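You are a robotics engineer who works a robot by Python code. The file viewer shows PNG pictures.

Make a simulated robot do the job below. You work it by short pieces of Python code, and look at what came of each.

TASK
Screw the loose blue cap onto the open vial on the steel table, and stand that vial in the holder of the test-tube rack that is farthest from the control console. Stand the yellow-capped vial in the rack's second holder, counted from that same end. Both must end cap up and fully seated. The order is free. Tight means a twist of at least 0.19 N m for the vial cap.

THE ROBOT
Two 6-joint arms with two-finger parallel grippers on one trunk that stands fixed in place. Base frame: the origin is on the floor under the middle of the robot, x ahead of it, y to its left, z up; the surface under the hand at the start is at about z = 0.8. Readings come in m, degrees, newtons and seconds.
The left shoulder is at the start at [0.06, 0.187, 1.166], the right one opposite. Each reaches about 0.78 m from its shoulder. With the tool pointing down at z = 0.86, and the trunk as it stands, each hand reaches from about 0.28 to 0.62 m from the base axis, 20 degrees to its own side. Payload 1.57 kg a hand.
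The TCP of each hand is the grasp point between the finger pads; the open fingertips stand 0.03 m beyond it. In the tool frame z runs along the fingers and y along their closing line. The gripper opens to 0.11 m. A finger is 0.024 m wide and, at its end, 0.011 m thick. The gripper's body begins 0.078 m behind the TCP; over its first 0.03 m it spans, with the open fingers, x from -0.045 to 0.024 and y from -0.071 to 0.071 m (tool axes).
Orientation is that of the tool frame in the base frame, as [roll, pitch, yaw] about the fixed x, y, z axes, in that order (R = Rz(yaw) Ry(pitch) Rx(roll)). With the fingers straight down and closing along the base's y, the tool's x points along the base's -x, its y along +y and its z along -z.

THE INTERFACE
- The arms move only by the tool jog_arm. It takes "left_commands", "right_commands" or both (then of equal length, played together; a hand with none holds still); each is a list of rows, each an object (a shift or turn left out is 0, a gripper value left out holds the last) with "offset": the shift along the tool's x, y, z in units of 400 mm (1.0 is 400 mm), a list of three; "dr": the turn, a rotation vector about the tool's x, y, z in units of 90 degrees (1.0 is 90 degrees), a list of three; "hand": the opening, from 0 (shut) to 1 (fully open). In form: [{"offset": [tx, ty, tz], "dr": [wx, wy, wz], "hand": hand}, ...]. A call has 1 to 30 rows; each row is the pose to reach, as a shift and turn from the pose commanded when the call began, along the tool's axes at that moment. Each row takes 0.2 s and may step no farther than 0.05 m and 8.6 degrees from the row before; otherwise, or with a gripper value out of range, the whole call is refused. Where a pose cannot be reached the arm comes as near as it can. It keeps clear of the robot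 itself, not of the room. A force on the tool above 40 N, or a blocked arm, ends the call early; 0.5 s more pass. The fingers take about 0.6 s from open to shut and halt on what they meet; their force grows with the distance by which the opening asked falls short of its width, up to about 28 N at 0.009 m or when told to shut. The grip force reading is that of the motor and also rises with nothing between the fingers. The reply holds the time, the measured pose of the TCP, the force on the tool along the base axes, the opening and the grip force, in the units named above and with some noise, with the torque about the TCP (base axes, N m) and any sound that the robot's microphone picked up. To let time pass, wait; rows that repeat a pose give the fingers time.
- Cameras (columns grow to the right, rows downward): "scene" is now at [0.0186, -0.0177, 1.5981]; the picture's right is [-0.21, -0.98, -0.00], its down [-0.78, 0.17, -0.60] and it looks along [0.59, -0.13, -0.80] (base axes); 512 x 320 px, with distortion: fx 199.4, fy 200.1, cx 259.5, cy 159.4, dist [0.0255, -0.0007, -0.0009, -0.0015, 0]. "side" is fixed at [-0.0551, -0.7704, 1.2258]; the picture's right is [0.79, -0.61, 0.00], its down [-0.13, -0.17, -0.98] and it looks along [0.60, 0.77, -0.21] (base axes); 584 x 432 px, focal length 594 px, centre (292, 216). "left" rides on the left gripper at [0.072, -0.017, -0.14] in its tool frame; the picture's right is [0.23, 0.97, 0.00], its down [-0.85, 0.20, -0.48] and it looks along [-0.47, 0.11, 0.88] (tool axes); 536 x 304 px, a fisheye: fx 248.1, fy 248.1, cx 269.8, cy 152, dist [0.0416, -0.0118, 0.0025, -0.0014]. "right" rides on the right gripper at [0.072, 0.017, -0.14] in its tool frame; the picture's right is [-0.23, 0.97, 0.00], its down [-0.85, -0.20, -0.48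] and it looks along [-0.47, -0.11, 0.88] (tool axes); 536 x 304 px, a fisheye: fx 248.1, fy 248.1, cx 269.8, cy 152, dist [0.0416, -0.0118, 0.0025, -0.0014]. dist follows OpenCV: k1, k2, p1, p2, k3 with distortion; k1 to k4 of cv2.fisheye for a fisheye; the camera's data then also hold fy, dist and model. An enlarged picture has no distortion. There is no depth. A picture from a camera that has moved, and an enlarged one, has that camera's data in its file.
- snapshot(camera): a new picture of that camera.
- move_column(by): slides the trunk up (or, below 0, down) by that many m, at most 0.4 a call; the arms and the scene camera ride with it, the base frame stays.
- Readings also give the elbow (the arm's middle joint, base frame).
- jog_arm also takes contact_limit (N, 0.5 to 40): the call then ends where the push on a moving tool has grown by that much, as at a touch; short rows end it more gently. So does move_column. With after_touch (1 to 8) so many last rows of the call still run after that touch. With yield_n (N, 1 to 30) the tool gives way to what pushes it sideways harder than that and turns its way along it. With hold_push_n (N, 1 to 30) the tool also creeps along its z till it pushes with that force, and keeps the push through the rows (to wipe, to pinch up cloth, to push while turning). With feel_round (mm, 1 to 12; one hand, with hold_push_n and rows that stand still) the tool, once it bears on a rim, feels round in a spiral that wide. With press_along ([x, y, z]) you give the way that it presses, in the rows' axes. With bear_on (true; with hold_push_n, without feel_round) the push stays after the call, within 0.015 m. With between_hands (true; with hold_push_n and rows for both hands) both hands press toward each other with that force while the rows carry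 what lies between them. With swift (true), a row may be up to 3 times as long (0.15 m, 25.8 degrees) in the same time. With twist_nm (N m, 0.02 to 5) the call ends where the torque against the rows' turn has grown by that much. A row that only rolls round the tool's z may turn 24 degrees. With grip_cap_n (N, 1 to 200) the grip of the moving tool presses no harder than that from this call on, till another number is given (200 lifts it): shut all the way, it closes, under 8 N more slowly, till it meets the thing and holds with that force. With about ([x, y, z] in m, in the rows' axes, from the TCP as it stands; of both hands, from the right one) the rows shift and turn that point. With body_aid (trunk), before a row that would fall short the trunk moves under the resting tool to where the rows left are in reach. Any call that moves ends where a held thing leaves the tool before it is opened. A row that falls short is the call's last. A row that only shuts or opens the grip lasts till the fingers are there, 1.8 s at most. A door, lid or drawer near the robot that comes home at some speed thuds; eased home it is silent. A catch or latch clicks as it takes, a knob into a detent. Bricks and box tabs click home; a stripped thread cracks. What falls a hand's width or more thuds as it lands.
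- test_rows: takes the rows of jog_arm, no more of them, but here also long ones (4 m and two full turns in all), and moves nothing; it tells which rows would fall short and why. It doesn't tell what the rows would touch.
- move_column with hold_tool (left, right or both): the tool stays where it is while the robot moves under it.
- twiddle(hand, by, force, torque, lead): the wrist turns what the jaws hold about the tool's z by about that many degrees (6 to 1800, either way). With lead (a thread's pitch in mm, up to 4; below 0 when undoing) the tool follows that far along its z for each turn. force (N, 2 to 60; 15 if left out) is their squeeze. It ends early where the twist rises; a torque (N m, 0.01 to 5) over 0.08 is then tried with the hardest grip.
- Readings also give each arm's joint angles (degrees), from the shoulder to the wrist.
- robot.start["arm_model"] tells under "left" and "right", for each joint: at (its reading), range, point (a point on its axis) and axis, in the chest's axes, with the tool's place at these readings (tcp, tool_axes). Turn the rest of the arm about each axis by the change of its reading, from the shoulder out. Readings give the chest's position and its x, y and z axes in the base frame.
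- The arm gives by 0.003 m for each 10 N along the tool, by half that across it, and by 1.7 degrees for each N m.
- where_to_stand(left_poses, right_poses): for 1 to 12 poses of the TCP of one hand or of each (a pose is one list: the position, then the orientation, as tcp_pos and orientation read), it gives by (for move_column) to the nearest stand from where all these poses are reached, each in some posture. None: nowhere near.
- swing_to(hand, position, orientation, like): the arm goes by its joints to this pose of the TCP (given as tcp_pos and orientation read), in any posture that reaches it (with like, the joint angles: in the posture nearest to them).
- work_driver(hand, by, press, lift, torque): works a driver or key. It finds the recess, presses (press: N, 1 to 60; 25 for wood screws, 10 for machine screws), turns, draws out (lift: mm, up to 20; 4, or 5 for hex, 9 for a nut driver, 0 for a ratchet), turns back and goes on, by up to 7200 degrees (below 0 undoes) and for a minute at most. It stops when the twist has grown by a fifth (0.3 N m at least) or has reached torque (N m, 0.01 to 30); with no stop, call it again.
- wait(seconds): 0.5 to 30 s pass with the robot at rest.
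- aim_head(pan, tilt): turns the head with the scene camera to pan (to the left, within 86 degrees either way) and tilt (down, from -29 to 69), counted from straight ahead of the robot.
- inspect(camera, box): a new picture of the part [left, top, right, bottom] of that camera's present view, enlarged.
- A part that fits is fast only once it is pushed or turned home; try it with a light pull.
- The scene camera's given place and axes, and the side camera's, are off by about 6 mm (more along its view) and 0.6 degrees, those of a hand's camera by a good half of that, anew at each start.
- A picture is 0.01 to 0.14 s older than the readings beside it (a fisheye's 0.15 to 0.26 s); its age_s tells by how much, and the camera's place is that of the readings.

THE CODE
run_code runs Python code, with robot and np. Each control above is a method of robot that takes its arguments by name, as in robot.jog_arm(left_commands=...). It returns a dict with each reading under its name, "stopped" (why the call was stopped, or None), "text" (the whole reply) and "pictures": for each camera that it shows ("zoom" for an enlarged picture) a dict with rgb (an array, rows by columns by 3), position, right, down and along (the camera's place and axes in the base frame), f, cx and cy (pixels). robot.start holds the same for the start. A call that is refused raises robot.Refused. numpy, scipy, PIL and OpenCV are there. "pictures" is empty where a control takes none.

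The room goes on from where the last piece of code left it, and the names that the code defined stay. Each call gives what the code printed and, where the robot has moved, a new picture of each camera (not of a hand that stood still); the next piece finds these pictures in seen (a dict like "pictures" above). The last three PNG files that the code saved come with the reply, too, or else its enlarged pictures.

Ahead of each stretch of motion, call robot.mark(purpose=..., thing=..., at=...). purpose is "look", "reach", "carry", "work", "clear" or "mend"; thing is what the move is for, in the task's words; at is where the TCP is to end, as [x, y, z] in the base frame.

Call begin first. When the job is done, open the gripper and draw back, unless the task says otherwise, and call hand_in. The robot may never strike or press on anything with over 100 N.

Request:
begin()

```text
The code runs in /workdir/runs/start0.
time: 0.0
left_tcp_pos: [0.4593, 0.0953, 1.2553]
left_orientation: [-180.0, 0.0, -180.0]
left_ft_force: [-0.3, -0.7, 0.6]
left_wrist_torque: [-0.01, 0.0, 0.03]
left_finger_gap: 0.11
left_gripper_force: 0.0
left_joint angles: [-12.8, 31.2, 0.0, 42.0, 0.0, 106.7, 12.8]
left_elbow: [0.2315, 0.1459, 1.3911]
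right_tcp_pos: [0.4624, -0.324, 1.2533]
right_orientation: [179.9, -0.2, -180.0]
right_ft_force: [-0.1, 0.2, 0.6]
right_wrist_torque: [-0.01, 0.0, 0.01]
right_finger_gap: 0.1102
right_gripper_force: 0.2
right_joint angles: [18.8, 38.6, 0.0, 27.8, 0.0, 113.5, -18.8]
right_elbow: [0.2556, -0.2518, 1.3658]
trunk travel left (down, up): [-0.694, 0.296]
chest position: [0.0017, -0.0004, 1.1647]
chest axes: [[1.0, -0.0002, -0.0016], [0.0002, 1.0, 0.0007], [0.0016, -0.0007, 1.0]]
head pan, tilt: [-12.4, 52.8]
at 0 s; pictures: scene, right, left, side
```

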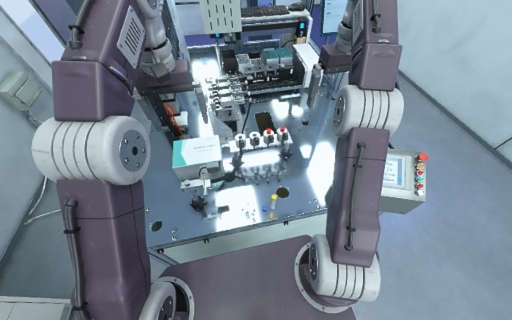

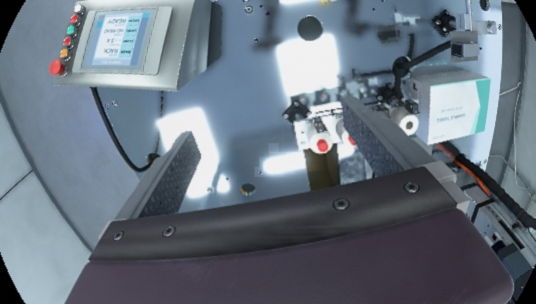

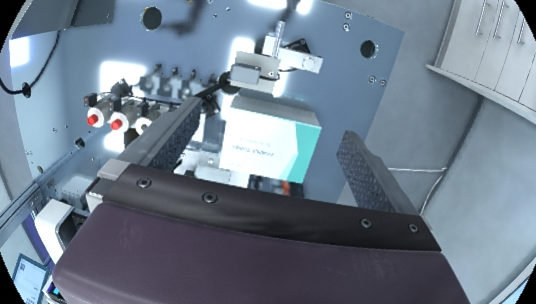

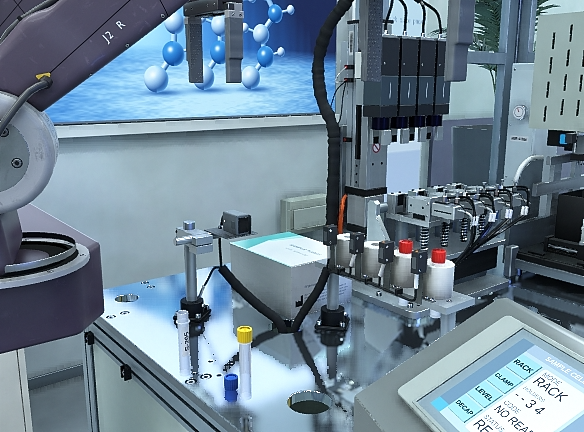

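```python
from PIL import Image
import json
print(robot.start.keys())
print(json.dumps(robot.start['arm_model'],default=lambda o:np.array(o).tolist()))
def save(p,name,scale=1):
    im=Image.fromarray(p['rgb'])
    if scale!=1: im=im.resize((int(im.width*scale),int(im.height*scale)),Image.LANCZOS)
    im.save(name)
def meta(p): return {k:v for k,v in p.items() if k!='rgb'}
z1=robot.inspect(camera='side',box=[160,290,290,410])['pictures']['zoom'];print(meta(z1),z1['rgb'].shape)
z2=robot.inspect(camera='scene',box=[225,175,305,230])['pictures']['zoom'];print(meta(z2),z2['rgb'].shape)
z3=robot.inspect(camera='scene',box=[220,115,305,175])['pictures']['zoom'];print(meta(z3))
save(z1,'a.png');save(z2,'b.png');save(z3,'c.png')
```

```text
dict_keys(['stopped', 'text', 'time', 'left_tcp_pos', 'left_orientation', 'left_ft_force', 'left_wrist_torque', 'left_finger_gap', 'left_gripper_force', 'left_joint angles', 'left_elbow', 'right_tcp_pos', 'right_orientation', 'right_ft_force', 'right_wrist_torque', 'right_finger_gap', 'right_gripper_force', 'right_joint angles', 'right_elbow', 'trunk travel left (down, up)', 'chest position', 'chest axes', 'head pan, tilt', 'pictures', 'arm_model'])
{"left": {"at": [-12.79, 31.2, 0.0, 42.01, 0.02, 106.74, 12.76], "range": [[-129.0, 129.0], [-18.0, 155.0], [0.0, 0.0], [2.0, 147.0], [-164.0, 164.0], [-55.0, 115.0], [-172.0, 172.0]], "point": [[0.0583, 0.1881, -0.0997], [0.0581, 0.1881, 0.0003], [0.1013, 0.1784, 0.0737], [0.2299, 0.1492, 0.2277], [0.2955, 0.1343, 0.283], [0.455, 0.0982, 0.3326], [0.4552, 0.0981, 0.2626]], "axis": [[-0.0016, 0.0007, 1.0], [0.2213, 0.9752, -0.0003], [0.0, 0.0, 0.0], [0.2213, 0.9752, -0.0003], [-0.9332, 0.2117, -0.2905], [0.2214, 0.9752, -0.0006], [-0.0023, 0.0012, 1.0]], "slides": [false, false, false, false, false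, false, false], "tcp": [0.4556, 0.0979, 0.0896], "tool_axes": [[-1.0, 0.0006, -0.0023], [0.0006, 1.0, -0.0012], [0.0023, -0.0012, -1.0]]}, "right": {"at": [18.83, 38.6, 0.0, 27.85, 0.01, 113.52, -18.82], "range": [[-129.0, 129.0], [-18.0, 155.0], [0.0, 0.0], [2.0, 147.0], [-164.0, 164.0], [-55.0, 115.0], [-172.0, 172.0]], "point": [[0.0583, -0.1867, -0.0994], [0.0581, -0.1866, 0.0006], [0.1086, -0.2038, 0.0676], [0.2512, -0.2524, 0.2033], [0.3082, -0.2719, 0.2662], [0.4564, -0.3224, 0.3348], [0.4565, -0.3224, 0.2648]], "axis": [[0.0016, -0.0007, -1.0], [0.3228, 0.9465, -0.0001], [0.0, 0.0, 0.0], [0.3228, 0.9465, -0.0001], [0.867, -0.2956, 0.4012], [0.3227, 0.9465, 0.0], [0.0022, -0.0007, -1.0]], "slides": [false, false, false, false, false, false, false], "tcp": [0.4569, -0.3226, 0.0918], "tool_axes": [[-1.0, 0.0001, -0.0022], [0.0001, 1.0, -0.0007], [0.0022, -0.0007, -1.0]]}}
{'position': array([-0.0551, -0.7704,  1.2258]), 'right': array([ 0.7885, -0.615 ,  0.    ]), 'down': array([-0.1318, -0.169 , -0.9768]), 'along': array([ 0.6007,  0.7702, -0.2143]), 'f': 2136.4, 'cx': 533.2, 'cy': -266.4, 'age_s': 0.026} (432, 584, 3)
{'position': array([ 0.0186, -0.0177,  1.5981]), 'right': array([-2.145e-01, -9.767e-01, -3.000e-04]), 'down': array([-0.7791,  0.1713, -0.603 ]), 'along': array([ 0.589 , -0.1291, -0.7977]), 'f': 1167.2, 'cx': 223.7, 'cy': -91.1, 'age_s': 0.024} (320, 512, 3)
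{'position': array([ 0.0186, -0.0177,  1.5981]), 'right': array([-2.145e-01, -9.767e-01, -3.000e-04]), 'down': array([-0.7791,  0.1713, -0.603 ]), 'along': array([ 0.589 , -0.1291, -0.7977]), 'f': 1068.0, 'cx': 239.7, 'cy': 236.6, 'age_s': 0.024}
at 0 s; pictures: a.png, b.png, c.png
```

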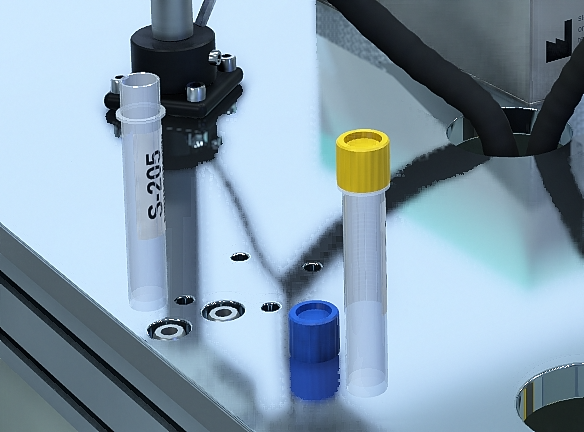

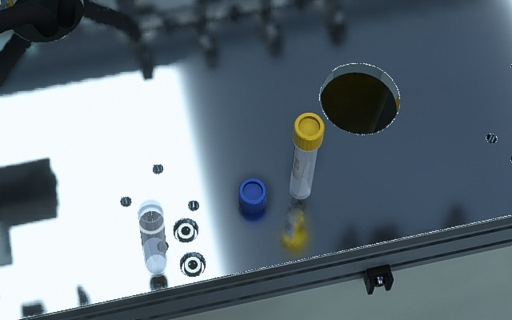

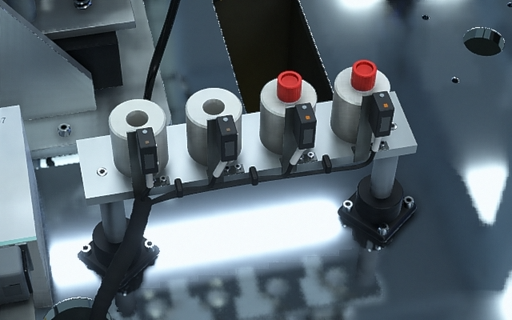

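```python
z4=robot.inspect(camera='side',box=[315,205,475,325])['pictures']['zoom'];print(meta(z4),z4['rgb'].shape)
z5=robot.inspect(camera='scene',box=[170,60,340,170])['pictures']['zoom'];print(meta(z5))
z6=robot.inspect(camera='side',box=[300,0,584,330])['pictures']['zoom'];print(meta(z6))
save(z4,'a.png',2);save(z5,'b.png',2);save(z6,'c.png',2)
```

```text
{'position': array([-0.0551, -0.7704,  1.2258]), 'right': array([ 0.7885, -0.615 ,  0.    ]), 'down': array([-0.1318, -0.169 , -0.9768]), 'along': array([ 0.6007,  0.7702, -0.2143]), 'f': 2136.4, 'cx': -78.8, 'cy': 39.6, 'age_s': 0.026} (432, 584, 3)
{'position': array([ 0.0186, -0.0177,  1.5981]), 'right': array([-2.145e-01, -9.767e-01, -3.000e-04]), 'down': array([-0.7791,  0.1713, -0.603 ]), 'along': array([ 0.589 , -0.1291, -0.7977]), 'f': 586.2, 'cx': 268.5, 'cy': 288.9, 'age_s': 0.024}
{'position': array([-0.0551, -0.7704,  1.2258]), 'right': array([ 0.7885, -0.615 ,  0.    ]), 'down': array([-0.1318, -0.169 , -0.9768]), 'along': array([ 0.6007,  0.7702, -0.2143]), 'f': 776.9, 'cx': 201.7, 'cy': 282.8, 'age_s': 0.026}
at 0 s; pictures: a.png, b.png, c.png
```

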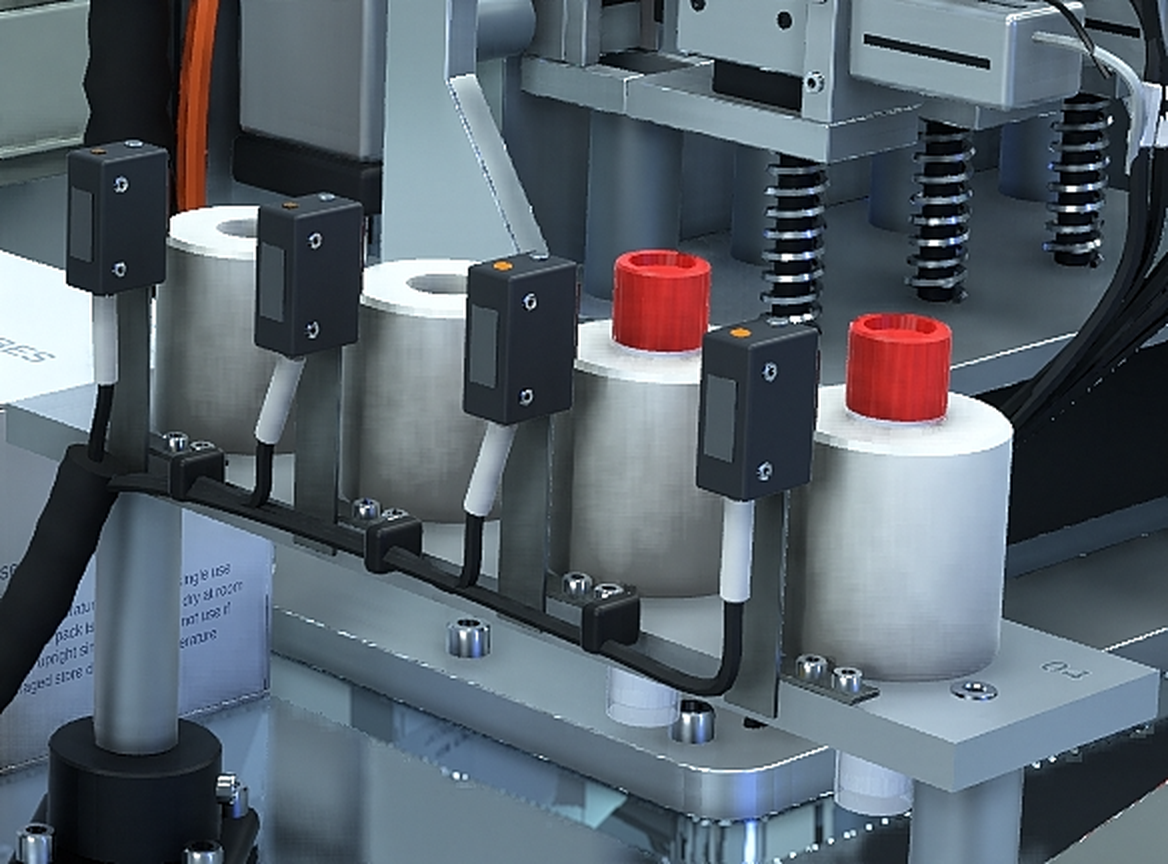

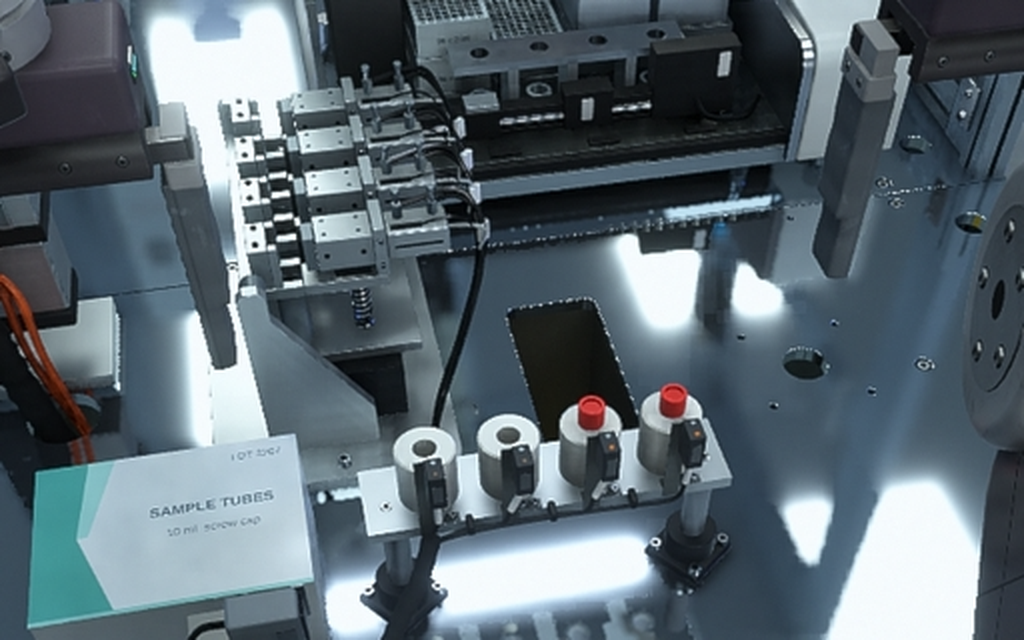

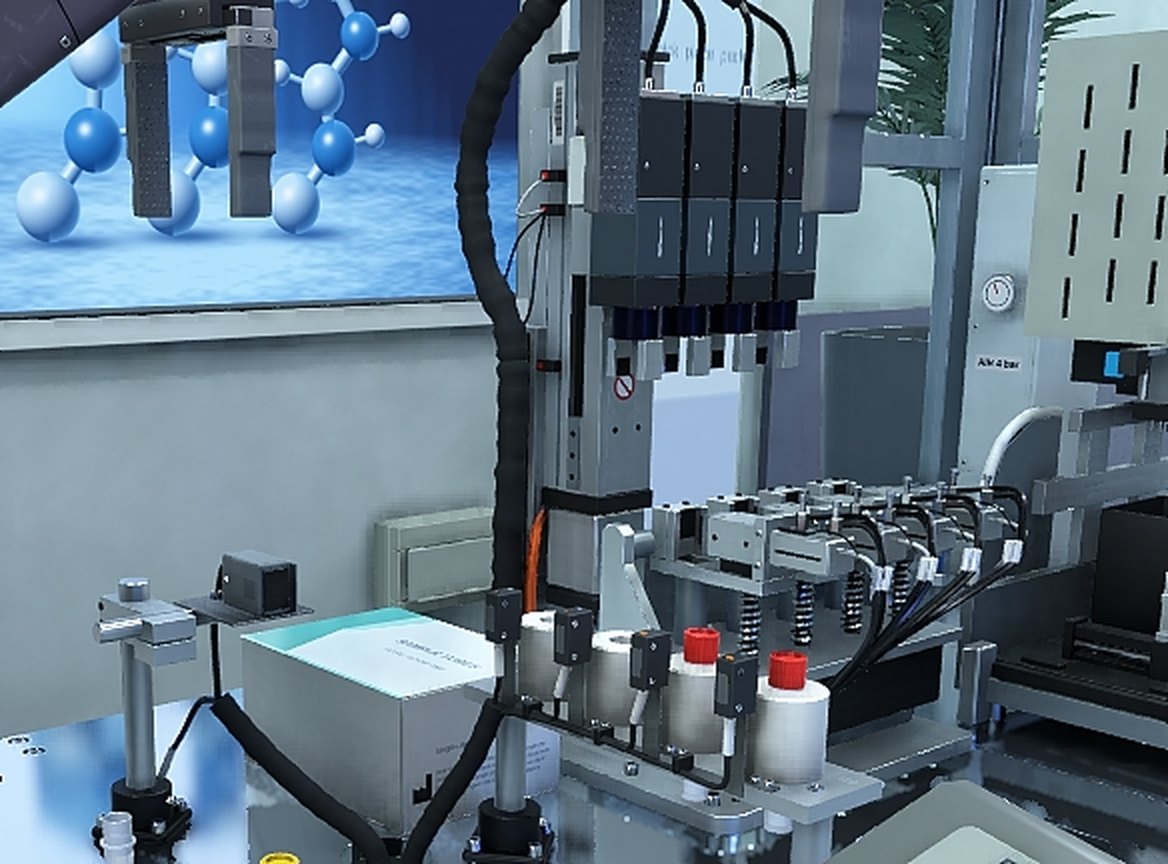

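```python
import cv2
from scipy.spatial.transform import Rotation as Rot
np.set_printoptions(precision=4,suppress=True,linewidth=150)
def ray(p,u,v):
    fx=p['f'];fy=p.get('fy',fx)
    K=np.array([[fx,0,p['cx']],[0,fy,p['cy']],[0,0,1.]])
    if p.get('dist') is not None:
        pt=np.array([[[u,v]]],float)
        if 'fish' in str(p.get('model')):
            x,y=cv2.fisheye.undistortPoints(pt,K,np.array(p['dist'],float))[0,0]
        else: x,y=cv2.undistortPoints(pt,K,np.array(p['dist'],float))[0,0]
    else: x,y=(u-p['cx'])/fx,(v-p['cy'])/fy
    d=x*np.array(p['right'])+y*np.array(p['down'])+np.array(p['along'])
    return np.array(p['position'],float),d/np.linalg.norm(d)
def tri(*rs):
    A=np.zeros((3,3));b=np.zeros(3)
    for o,d in rs:
        M=np.eye(3)-np.outer(d,d);A+=M;b+=M@o
    X=np.linalg.solve(A,b)
    return X,[round(float(np.linalg.norm(np.cross(X-o,d))),4) for o,d in rs]
def onz(r,z):
    o,d=r;return o+d*(z-o[2])/d[2]
def proj(p,X):
    X=np.atleast_2d(np.array(X,float))-np.array(p['position'])
    c=np.stack([X@np.array(p['right']),X@np.array(p['down']),X@np.array(p['along'])],1)
    fx=p['f'];fy=p.get('fy',fx)
    K=np.array([[fx,0,p['cx']],[0,fy,p['cy']],[0,0,1.]])
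    if p.get('dist') is not None:
        if 'fish' in str(p.get('model')):
            return cv2.fisheye.projectPoints(c[None],np.zeros(3),np.zeros(3),K,np.array(p['dist'],float))[0][0]
        return cv2.projectPoints(c,np.zeros(3),np.zeros(3),K,np.array(p['dist'],float))[0][:,0]
    return np.stack([c[:,0]/c[:,2]*fx+p['cx'],c[:,1]/c[:,2]*fy+p['cy']],1)
print('yellow top',tri(ray(z1,362.5,140),ray(z2,309,125.5)))
print('blue top',tri(ray(z1,314,312),ray(z2,252.5,190.5)))
print('vial top',tri(ray(z1,140,80),ray(z2,150.5,210)))
print('vial bottom',tri(ray(z1,149,300),ray(z2,156,264)))
print('yel bottom',tri(ray(z1,367,384),ray(z2,300,191)))
print('screw1',tri(ray(z1,223,311),ray(z2,186,230)))
print('screw2',tri(ray(z1,169,329),ray(z2,192.5,264)))
print('hole',tri(ray(z1,240,257),ray(z2,125.5,201.5)))
print('hole',tri(ray(z1,313,267),ray(z2,157.5,168.5)))
print('hole',tri(ray(z1,271,307),ray(z2,194,205)))
print('red4',tri(ray(z4,450,162.5),ray(z3,364.5,69)))
print('red3',tri(ray(z4,331,131),ray(z3,290,80)))
print('h2',tri(ray(z4,224,141.5),ray(z3,213.5,107)))
print('h1',tri(ray(z4,128,114),ray(z3,136.5,118.5)))
print('sens1',tri(ray(z4,58.5,74),ray(z3,147,136)))
print('sens2',tri(ray(z4,155,101),ray(z3,227,124)))
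for k,p in robot.start['pictures'].items(): print(k,meta(p))
```

```text
yellow top (array([ 0.3474, -0.147 ,  0.908 ]), [0.0033, 0.0033])
blue top (array([ 0.3469, -0.1107,  0.824 ]), [0.0034, 0.0034])
vial top (array([ 0.314 , -0.0359,  0.9051]), [0.0034, 0.0034])
vial bottom (array([ 0.3148, -0.0349,  0.8088]), [0.003, 0.003])
yel bottom (array([ 0.3468, -0.1461,  0.8082]), [0.0044, 0.0044])
screw1 (array([ 0.3349, -0.06  ,  0.8076]), [0.0032, 0.0032])
screw2 (array([ 0.3102, -0.0596,  0.8075]), [0.0033, 0.0033])
hole (array([ 0.3651, -0.022 ,  0.8076]), [0.0033, 0.0033])
hole (array([ 0.3851, -0.0489,  0.8073]), [0.0032, 0.0032])
hole (array([ 0.3519, -0.0693,  0.8077]), [0.0033, 0.0033])
red4 (array([ 0.6128, -0.2522,  0.9936]), [0.0033, 0.0033])
red3 (array([ 0.613 , -0.1901,  0.9938]), [0.0031, 0.0031])
h2 (array([ 0.6143, -0.1275,  0.9757]), [0.0031, 0.0031])
h1 (array([ 0.615 , -0.0647,  0.9756]), [0.003, 0.003])
sens1 (array([ 0.5693, -0.0674,  1.0024]), [0.0025, 0.0025])
sens2 (array([ 0.5694, -0.1293,  1.0017]), [0.0029, 0.0029])
scene {'position': array([ 0.0186, -0.0177,  1.5981]), 'right': array([-0.2145, -0.9767, -0.0003]), 'down': array([-0.7791,  0.1713, -0.603 ]), 'along': array([ 0.589 , -0.1291, -0.7977]), 'f': 199.4, 'cx': 259.5, 'cy': 159.4, 'fy': 200.1, 'dist': array([ 0.0255, -0.0007, -0.0009, -0.0015,  0.    ]), 'model': 'radial', 'age_s': 0.024}
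right {'position': array([ 0.3885, -0.3084,  1.3957]), 'right': array([ 0.2277,  0.9738, -0.0001]), 'down': array([ 0.8552, -0.1999,  0.4782]), 'along': array([ 0.4656, -0.1091, -0.8782]), 'f': 248.1, 'cx': 269.8, 'cy': 152.0, 'fy': 248.1, 'dist': array([ 0.0416, -0.0118,  0.0025, -0.0014]), 'model': 'fisheye', 'age_s': 0.169}
left {'position': array([0.389 , 0.0799, 1.3936]), 'right': array([-0.2277,  0.9737, -0.    ]), 'down': array([0.8556, 0.2001, 0.4775]), 'along': array([ 0.465 ,  0.1086, -0.8787]), 'f': 248.1, 'cx': 269.8, 'cy': 152.0, 'fy': 248.1, 'dist': array([ 0.0416, -0.0118,  0.0025, -0.0014]), 'model': 'fisheye', 'age_s': 0.24}
side {'position': array([-0.0551, -0.7704,  1.2258]), 'right': array([ 0.7885, -0.615 ,  0.    ]), 'down': array([-0.1318, -0.169 , -0.9768]), 'along': array([ 0.6007,  0.7702, -0.2143]), 'f': 593.5, 'cx': 292.0, 'cy': 216.0, 'age_s': 0.026}
at 0 s; pictures: none, as the robot has not moved
```

```python
r1=robot.inspect(camera='right',box=[270,0,430,90])['pictures']['zoom'];print(meta(r1),r1['rgb'].shape)
r2=robot.inspect(camera='right',box=[270,85,400,165])['pictures']['zoom'];print(meta(r2))
l1=robot.inspect(camera='left',box=[70,80,190,150])['pictures']['zoom'];print(meta(l1))
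save(r1,'a.png',2);save(r2,'b.png',2);save(l1,'c.png',2)
```

```text
{'position': array([ 0.3885, -0.3084,  1.3957]), 'right': array([ 0.2277,  0.9738, -0.0001]), 'down': array([ 0.8552, -0.1999,  0.4782]), 'along': array([ 0.4656, -0.1091, -0.8782]), 'f': 626.3, 'cx': -0.8, 'cy': 602.0, 'age_s': 0.169} (536, 536, 3)
{'position': array([ 0.3885, -0.3084,  1.3957]), 'right': array([ 0.2277,  0.9738, -0.0001]), 'down': array([ 0.8552, -0.1999,  0.4782]), 'along': array([ 0.4656, -0.1091, -0.8782]), 'f': 915.9, 'cx': -1.1, 'cy': 379.7, 'age_s': 0.169}
{'position': array([0.389 , 0.0799, 1.3936]), 'right': array([-0.2277,  0.9737, -0.    ]), 'down': array([0.8556, 0.2001, 0.4775]), 'along': array([ 0.465 ,  0.1086, -0.8787]), 'f': 755.3, 'cx': 786.4, 'cy': 412.6, 'age_s': 0.24}
at 0 s; pictures: a.png, b.png, c.png
```

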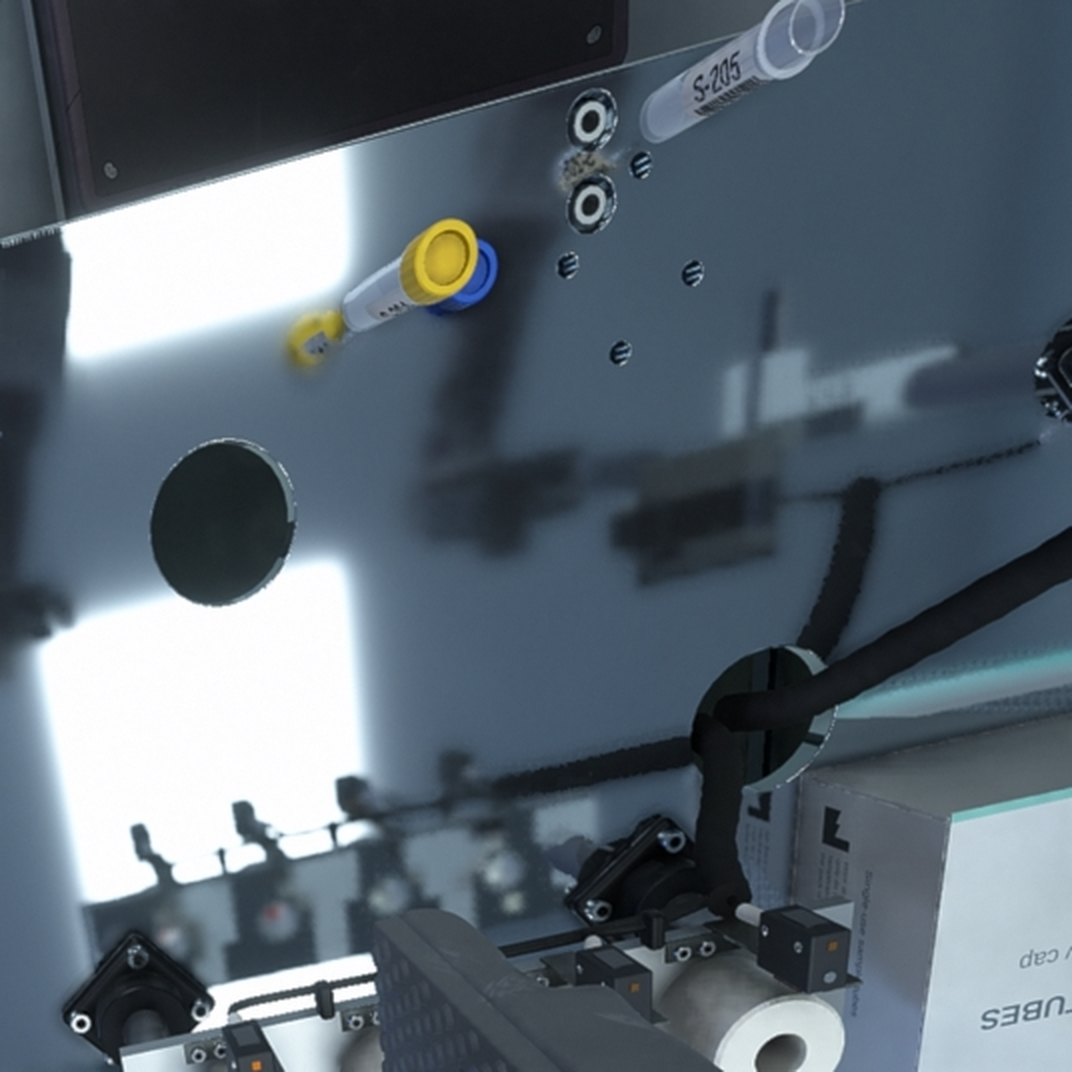

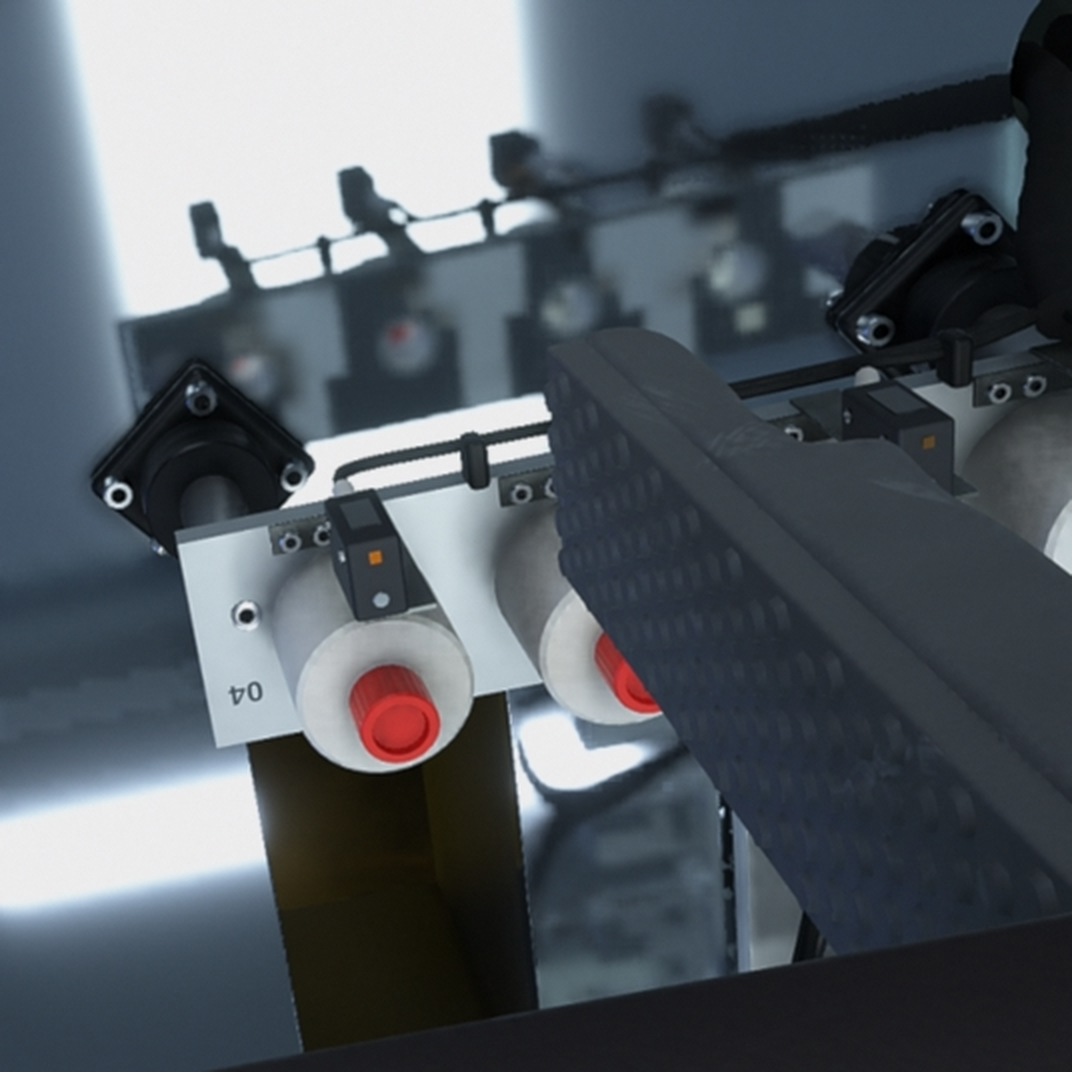

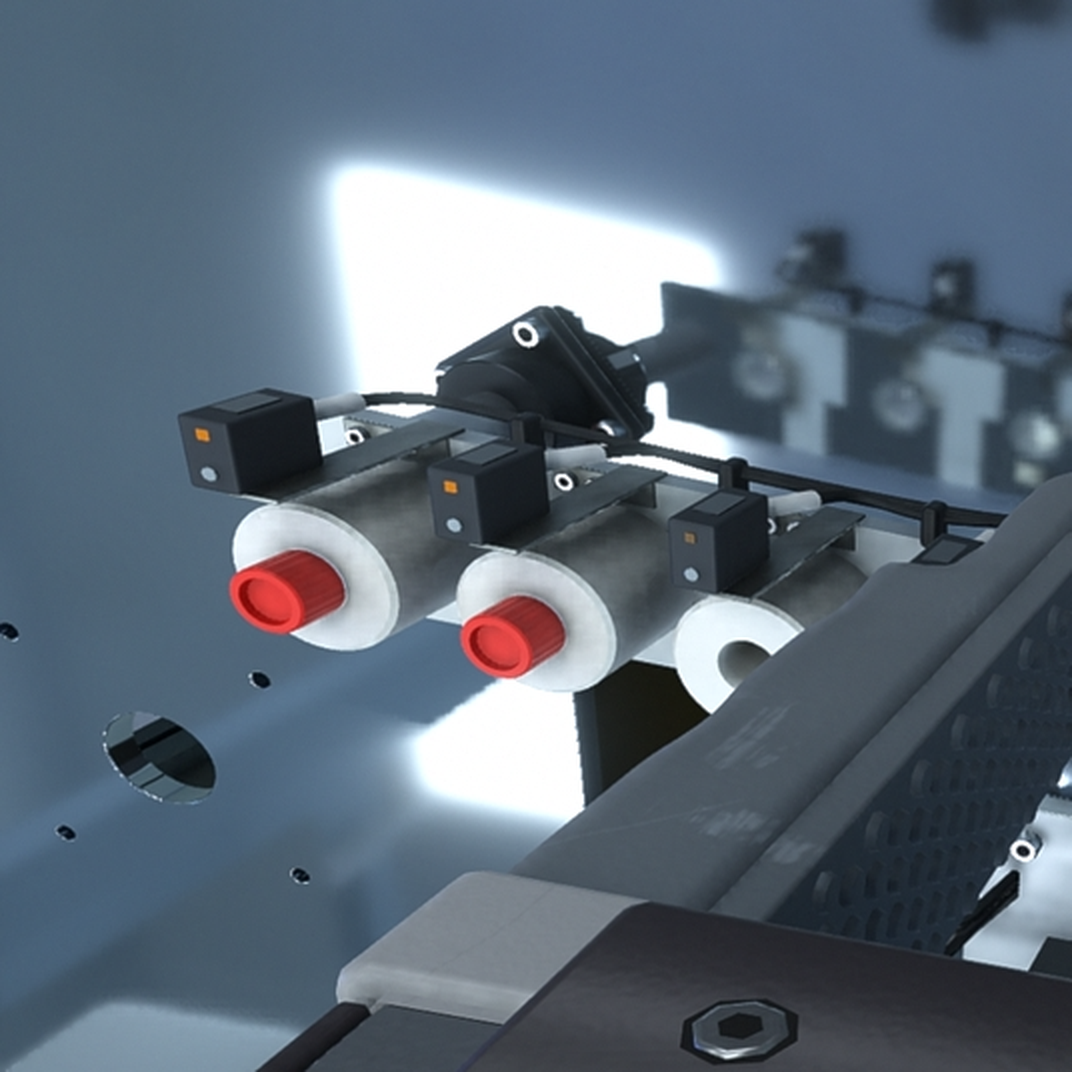

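```python
z7=robot.inspect(camera='scene',box=[140,135,310,255])['pictures']['zoom'];print(meta(z7))
z8=robot.inspect(camera='side',box=[70,200,370,420])['pictures']['zoom'];print(meta(z8))
l2=robot.inspect(camera='left',box=[170,0,410,135])['pictures']['zoom'];print(meta(l2))
save(z7,'a.png',2);save(z8,'b.png',2);save(l2,'c.png',2)
```

```text
{'position': array([ 0.0186, -0.0177,  1.5981]), 'right': array([-0.2145, -0.9767, -0.0003]), 'down': array([-0.7791,  0.1713, -0.603 ]), 'along': array([ 0.589 , -0.1291, -0.7977]), 'f': 536.2, 'cx': 346.8, 'cy': 65.2, 'age_s': 0.024}
{'position': array([-0.0551, -0.7704,  1.2258]), 'right': array([ 0.7885, -0.615 ,  0.    ]), 'down': array([-0.1318, -0.169 , -0.9768]), 'along': array([ 0.6007,  0.7702, -0.2143]), 'f': 1155.3, 'cx': 432.2, 'cy': 33.0, 'age_s': 0.026}
{'position': array([0.389 , 0.0799, 1.3936]), 'right': array([-0.2277,  0.9737, -0.    ]), 'down': array([0.8556, 0.2001, 0.4775]), 'along': array([ 0.465 ,  0.1086, -0.8787]), 'f': 446.6, 'cx': 214.6, 'cy': 457.2, 'age_s': 0.24}
at 0 s; pictures: a.png, b.png, c.png
```

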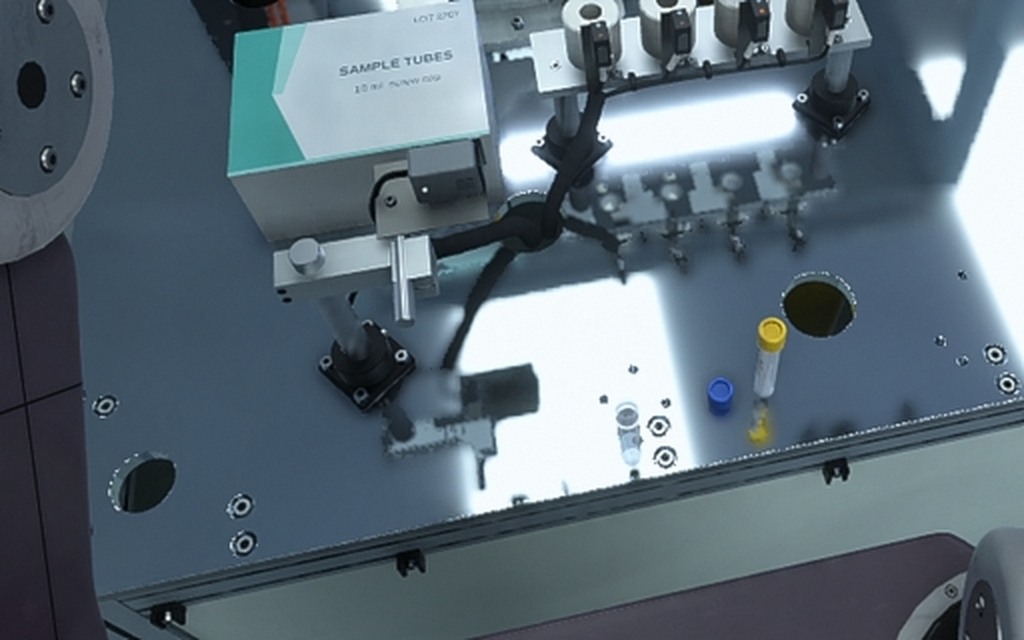

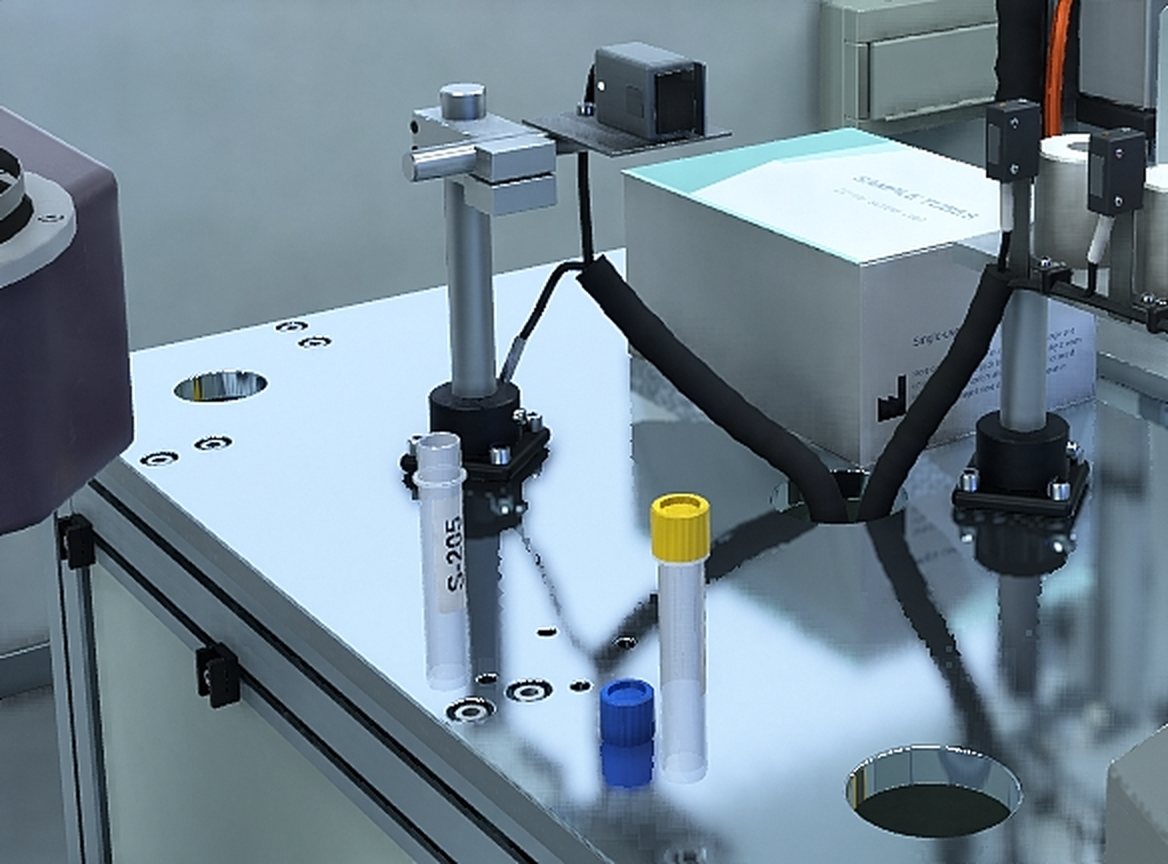

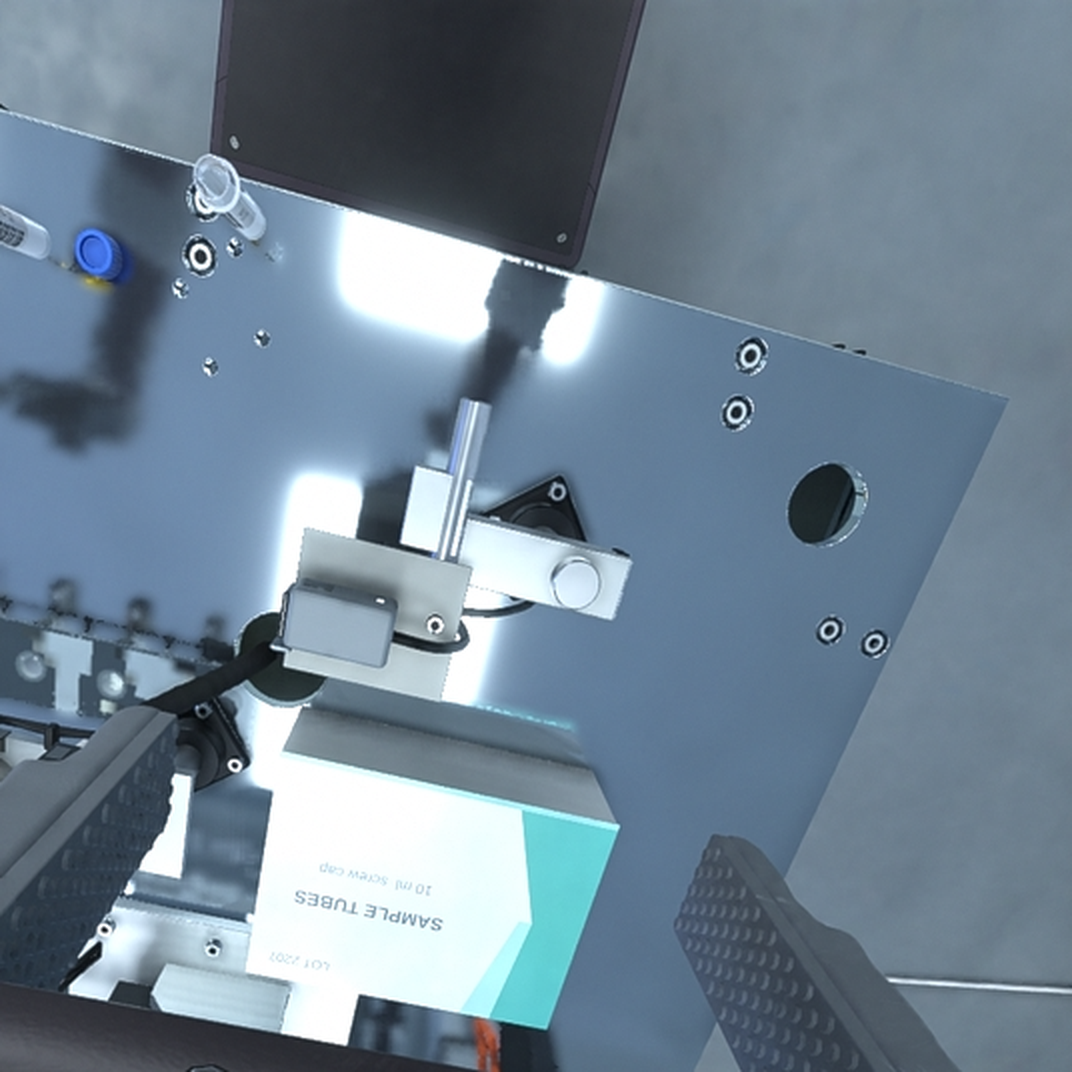

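```python
for i in range(4):
    s=robot.snapshot(camera='right');print(s['text'][:600]);print(meta(s['pictures']['right']))
print(s.keys())
f1=robot.inspect(camera='side',box=[165,30,265,104])['pictures']['zoom'];print(meta(f1))
f2=robot.inspect(camera='side',box=[355,20,475,108])['pictures']['zoom'];print(meta(f2))
f3=robot.inspect(camera='right',box=[150,70,390,200])['pictures']['zoom'];print(meta(f3))
save(f1,'a.png',2);save(f2,'b.png',2);save(f3,'c.png',2)
```

```text
taken
{'position': array([ 0.3885, -0.3084,  1.3957]), 'right': array([ 0.2277,  0.9738, -0.0001]), 'down': array([ 0.8552, -0.1999,  0.4782]), 'along': array([ 0.4656, -0.1091, -0.8782]), 'f': 248.1, 'cx': 269.8, 'cy': 152.0, 'fy': 248.1, 'dist': array([ 0.0416, -0.0118,  0.0025, -0.0014]), 'model': 'fisheye', 'age_s': 0.169}
taken
{'position': array([ 0.3885, -0.3084,  1.3957]), 'right': array([ 0.2277,  0.9738, -0.0001]), 'down': array([ 0.8552, -0.1999,  0.4782]), 'along': array([ 0.4656, -0.1091, -0.8782]), 'f': 248.1, 'cx': 269.8, 'cy': 152.0, 'fy': 248.1, 'dist': array([ 0.0416, -0.0118,  0.0025, -0.0014]), 'model': 'fisheye', 'age_s': 0.169}
taken
{'position': array([ 0.3885, -0.3084,  1.3957]), 'right': array([ 0.2277,  0.9738, -0.0001]), 'down': array([ 0.8552, -0.1999,  0.4782]), 'along': array([ 0.4656, -0.1091, -0.8782]), 'f': 248.1, 'cx': 269.8, 'cy': 152.0, 'fy': 248.1, 'dist': array([ 0.0416, -0.0118,  0.0025, -0.0014]), 'model': 'fisheye', 'age_s': 0.169}
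taken
{'position': array([ 0.3885, -0.3084,  1.3957]), 'right': array([ 0.2277,  0.9738, -0.0001]), 'down': array([ 0.8552, -0.1999,  0.4782]), 'along': array([ 0.4656, -0.1091, -0.8782]), 'f': 248.1, 'cx': 269.8, 'cy': 152.0, 'fy': 248.1, 'dist': array([ 0.0416, -0.0118,  0.0025, -0.0014]), 'model': 'fisheye', 'age_s': 0.169}
dict_keys(['stopped', 'text', 'taken', 'pictures'])
{'position': array([-0.0551, -0.7704,  1.2258]), 'right': array([ 0.7885, -0.615 ,  0.    ]), 'down': array([-0.1318, -0.169 , -0.9768]), 'along': array([ 0.6007,  0.7702, -0.2143]), 'f': 3464.5, 'cx': 741.5, 'cy': 1085.8, 'age_s': 0.026}
{'position': array([-0.0551, -0.7704,  1.2258]), 'right': array([ 0.7885, -0.615 ,  0.    ]), 'down': array([-0.1318, -0.169 , -0.9768]), 'along': array([ 0.6007,  0.7702, -0.2143]), 'f': 2888.1, 'cx': -306.6, 'cy': 955.7, 'age_s': 0.026}
{'position': array([ 0.3885, -0.3084,  1.3957]), 'right': array([ 0.2277,  0.9738, -0.0001]), 'down': array([ 0.8552, -0.1999,  0.4782]), 'along': array([ 0.4656, -0.1091, -0.8782]), 'f': 497.1, 'cx': 267.3, 'cy': 307.1, 'age_s': 0.169}
at 0 s; pictures: a.png, b.png, c.png
```

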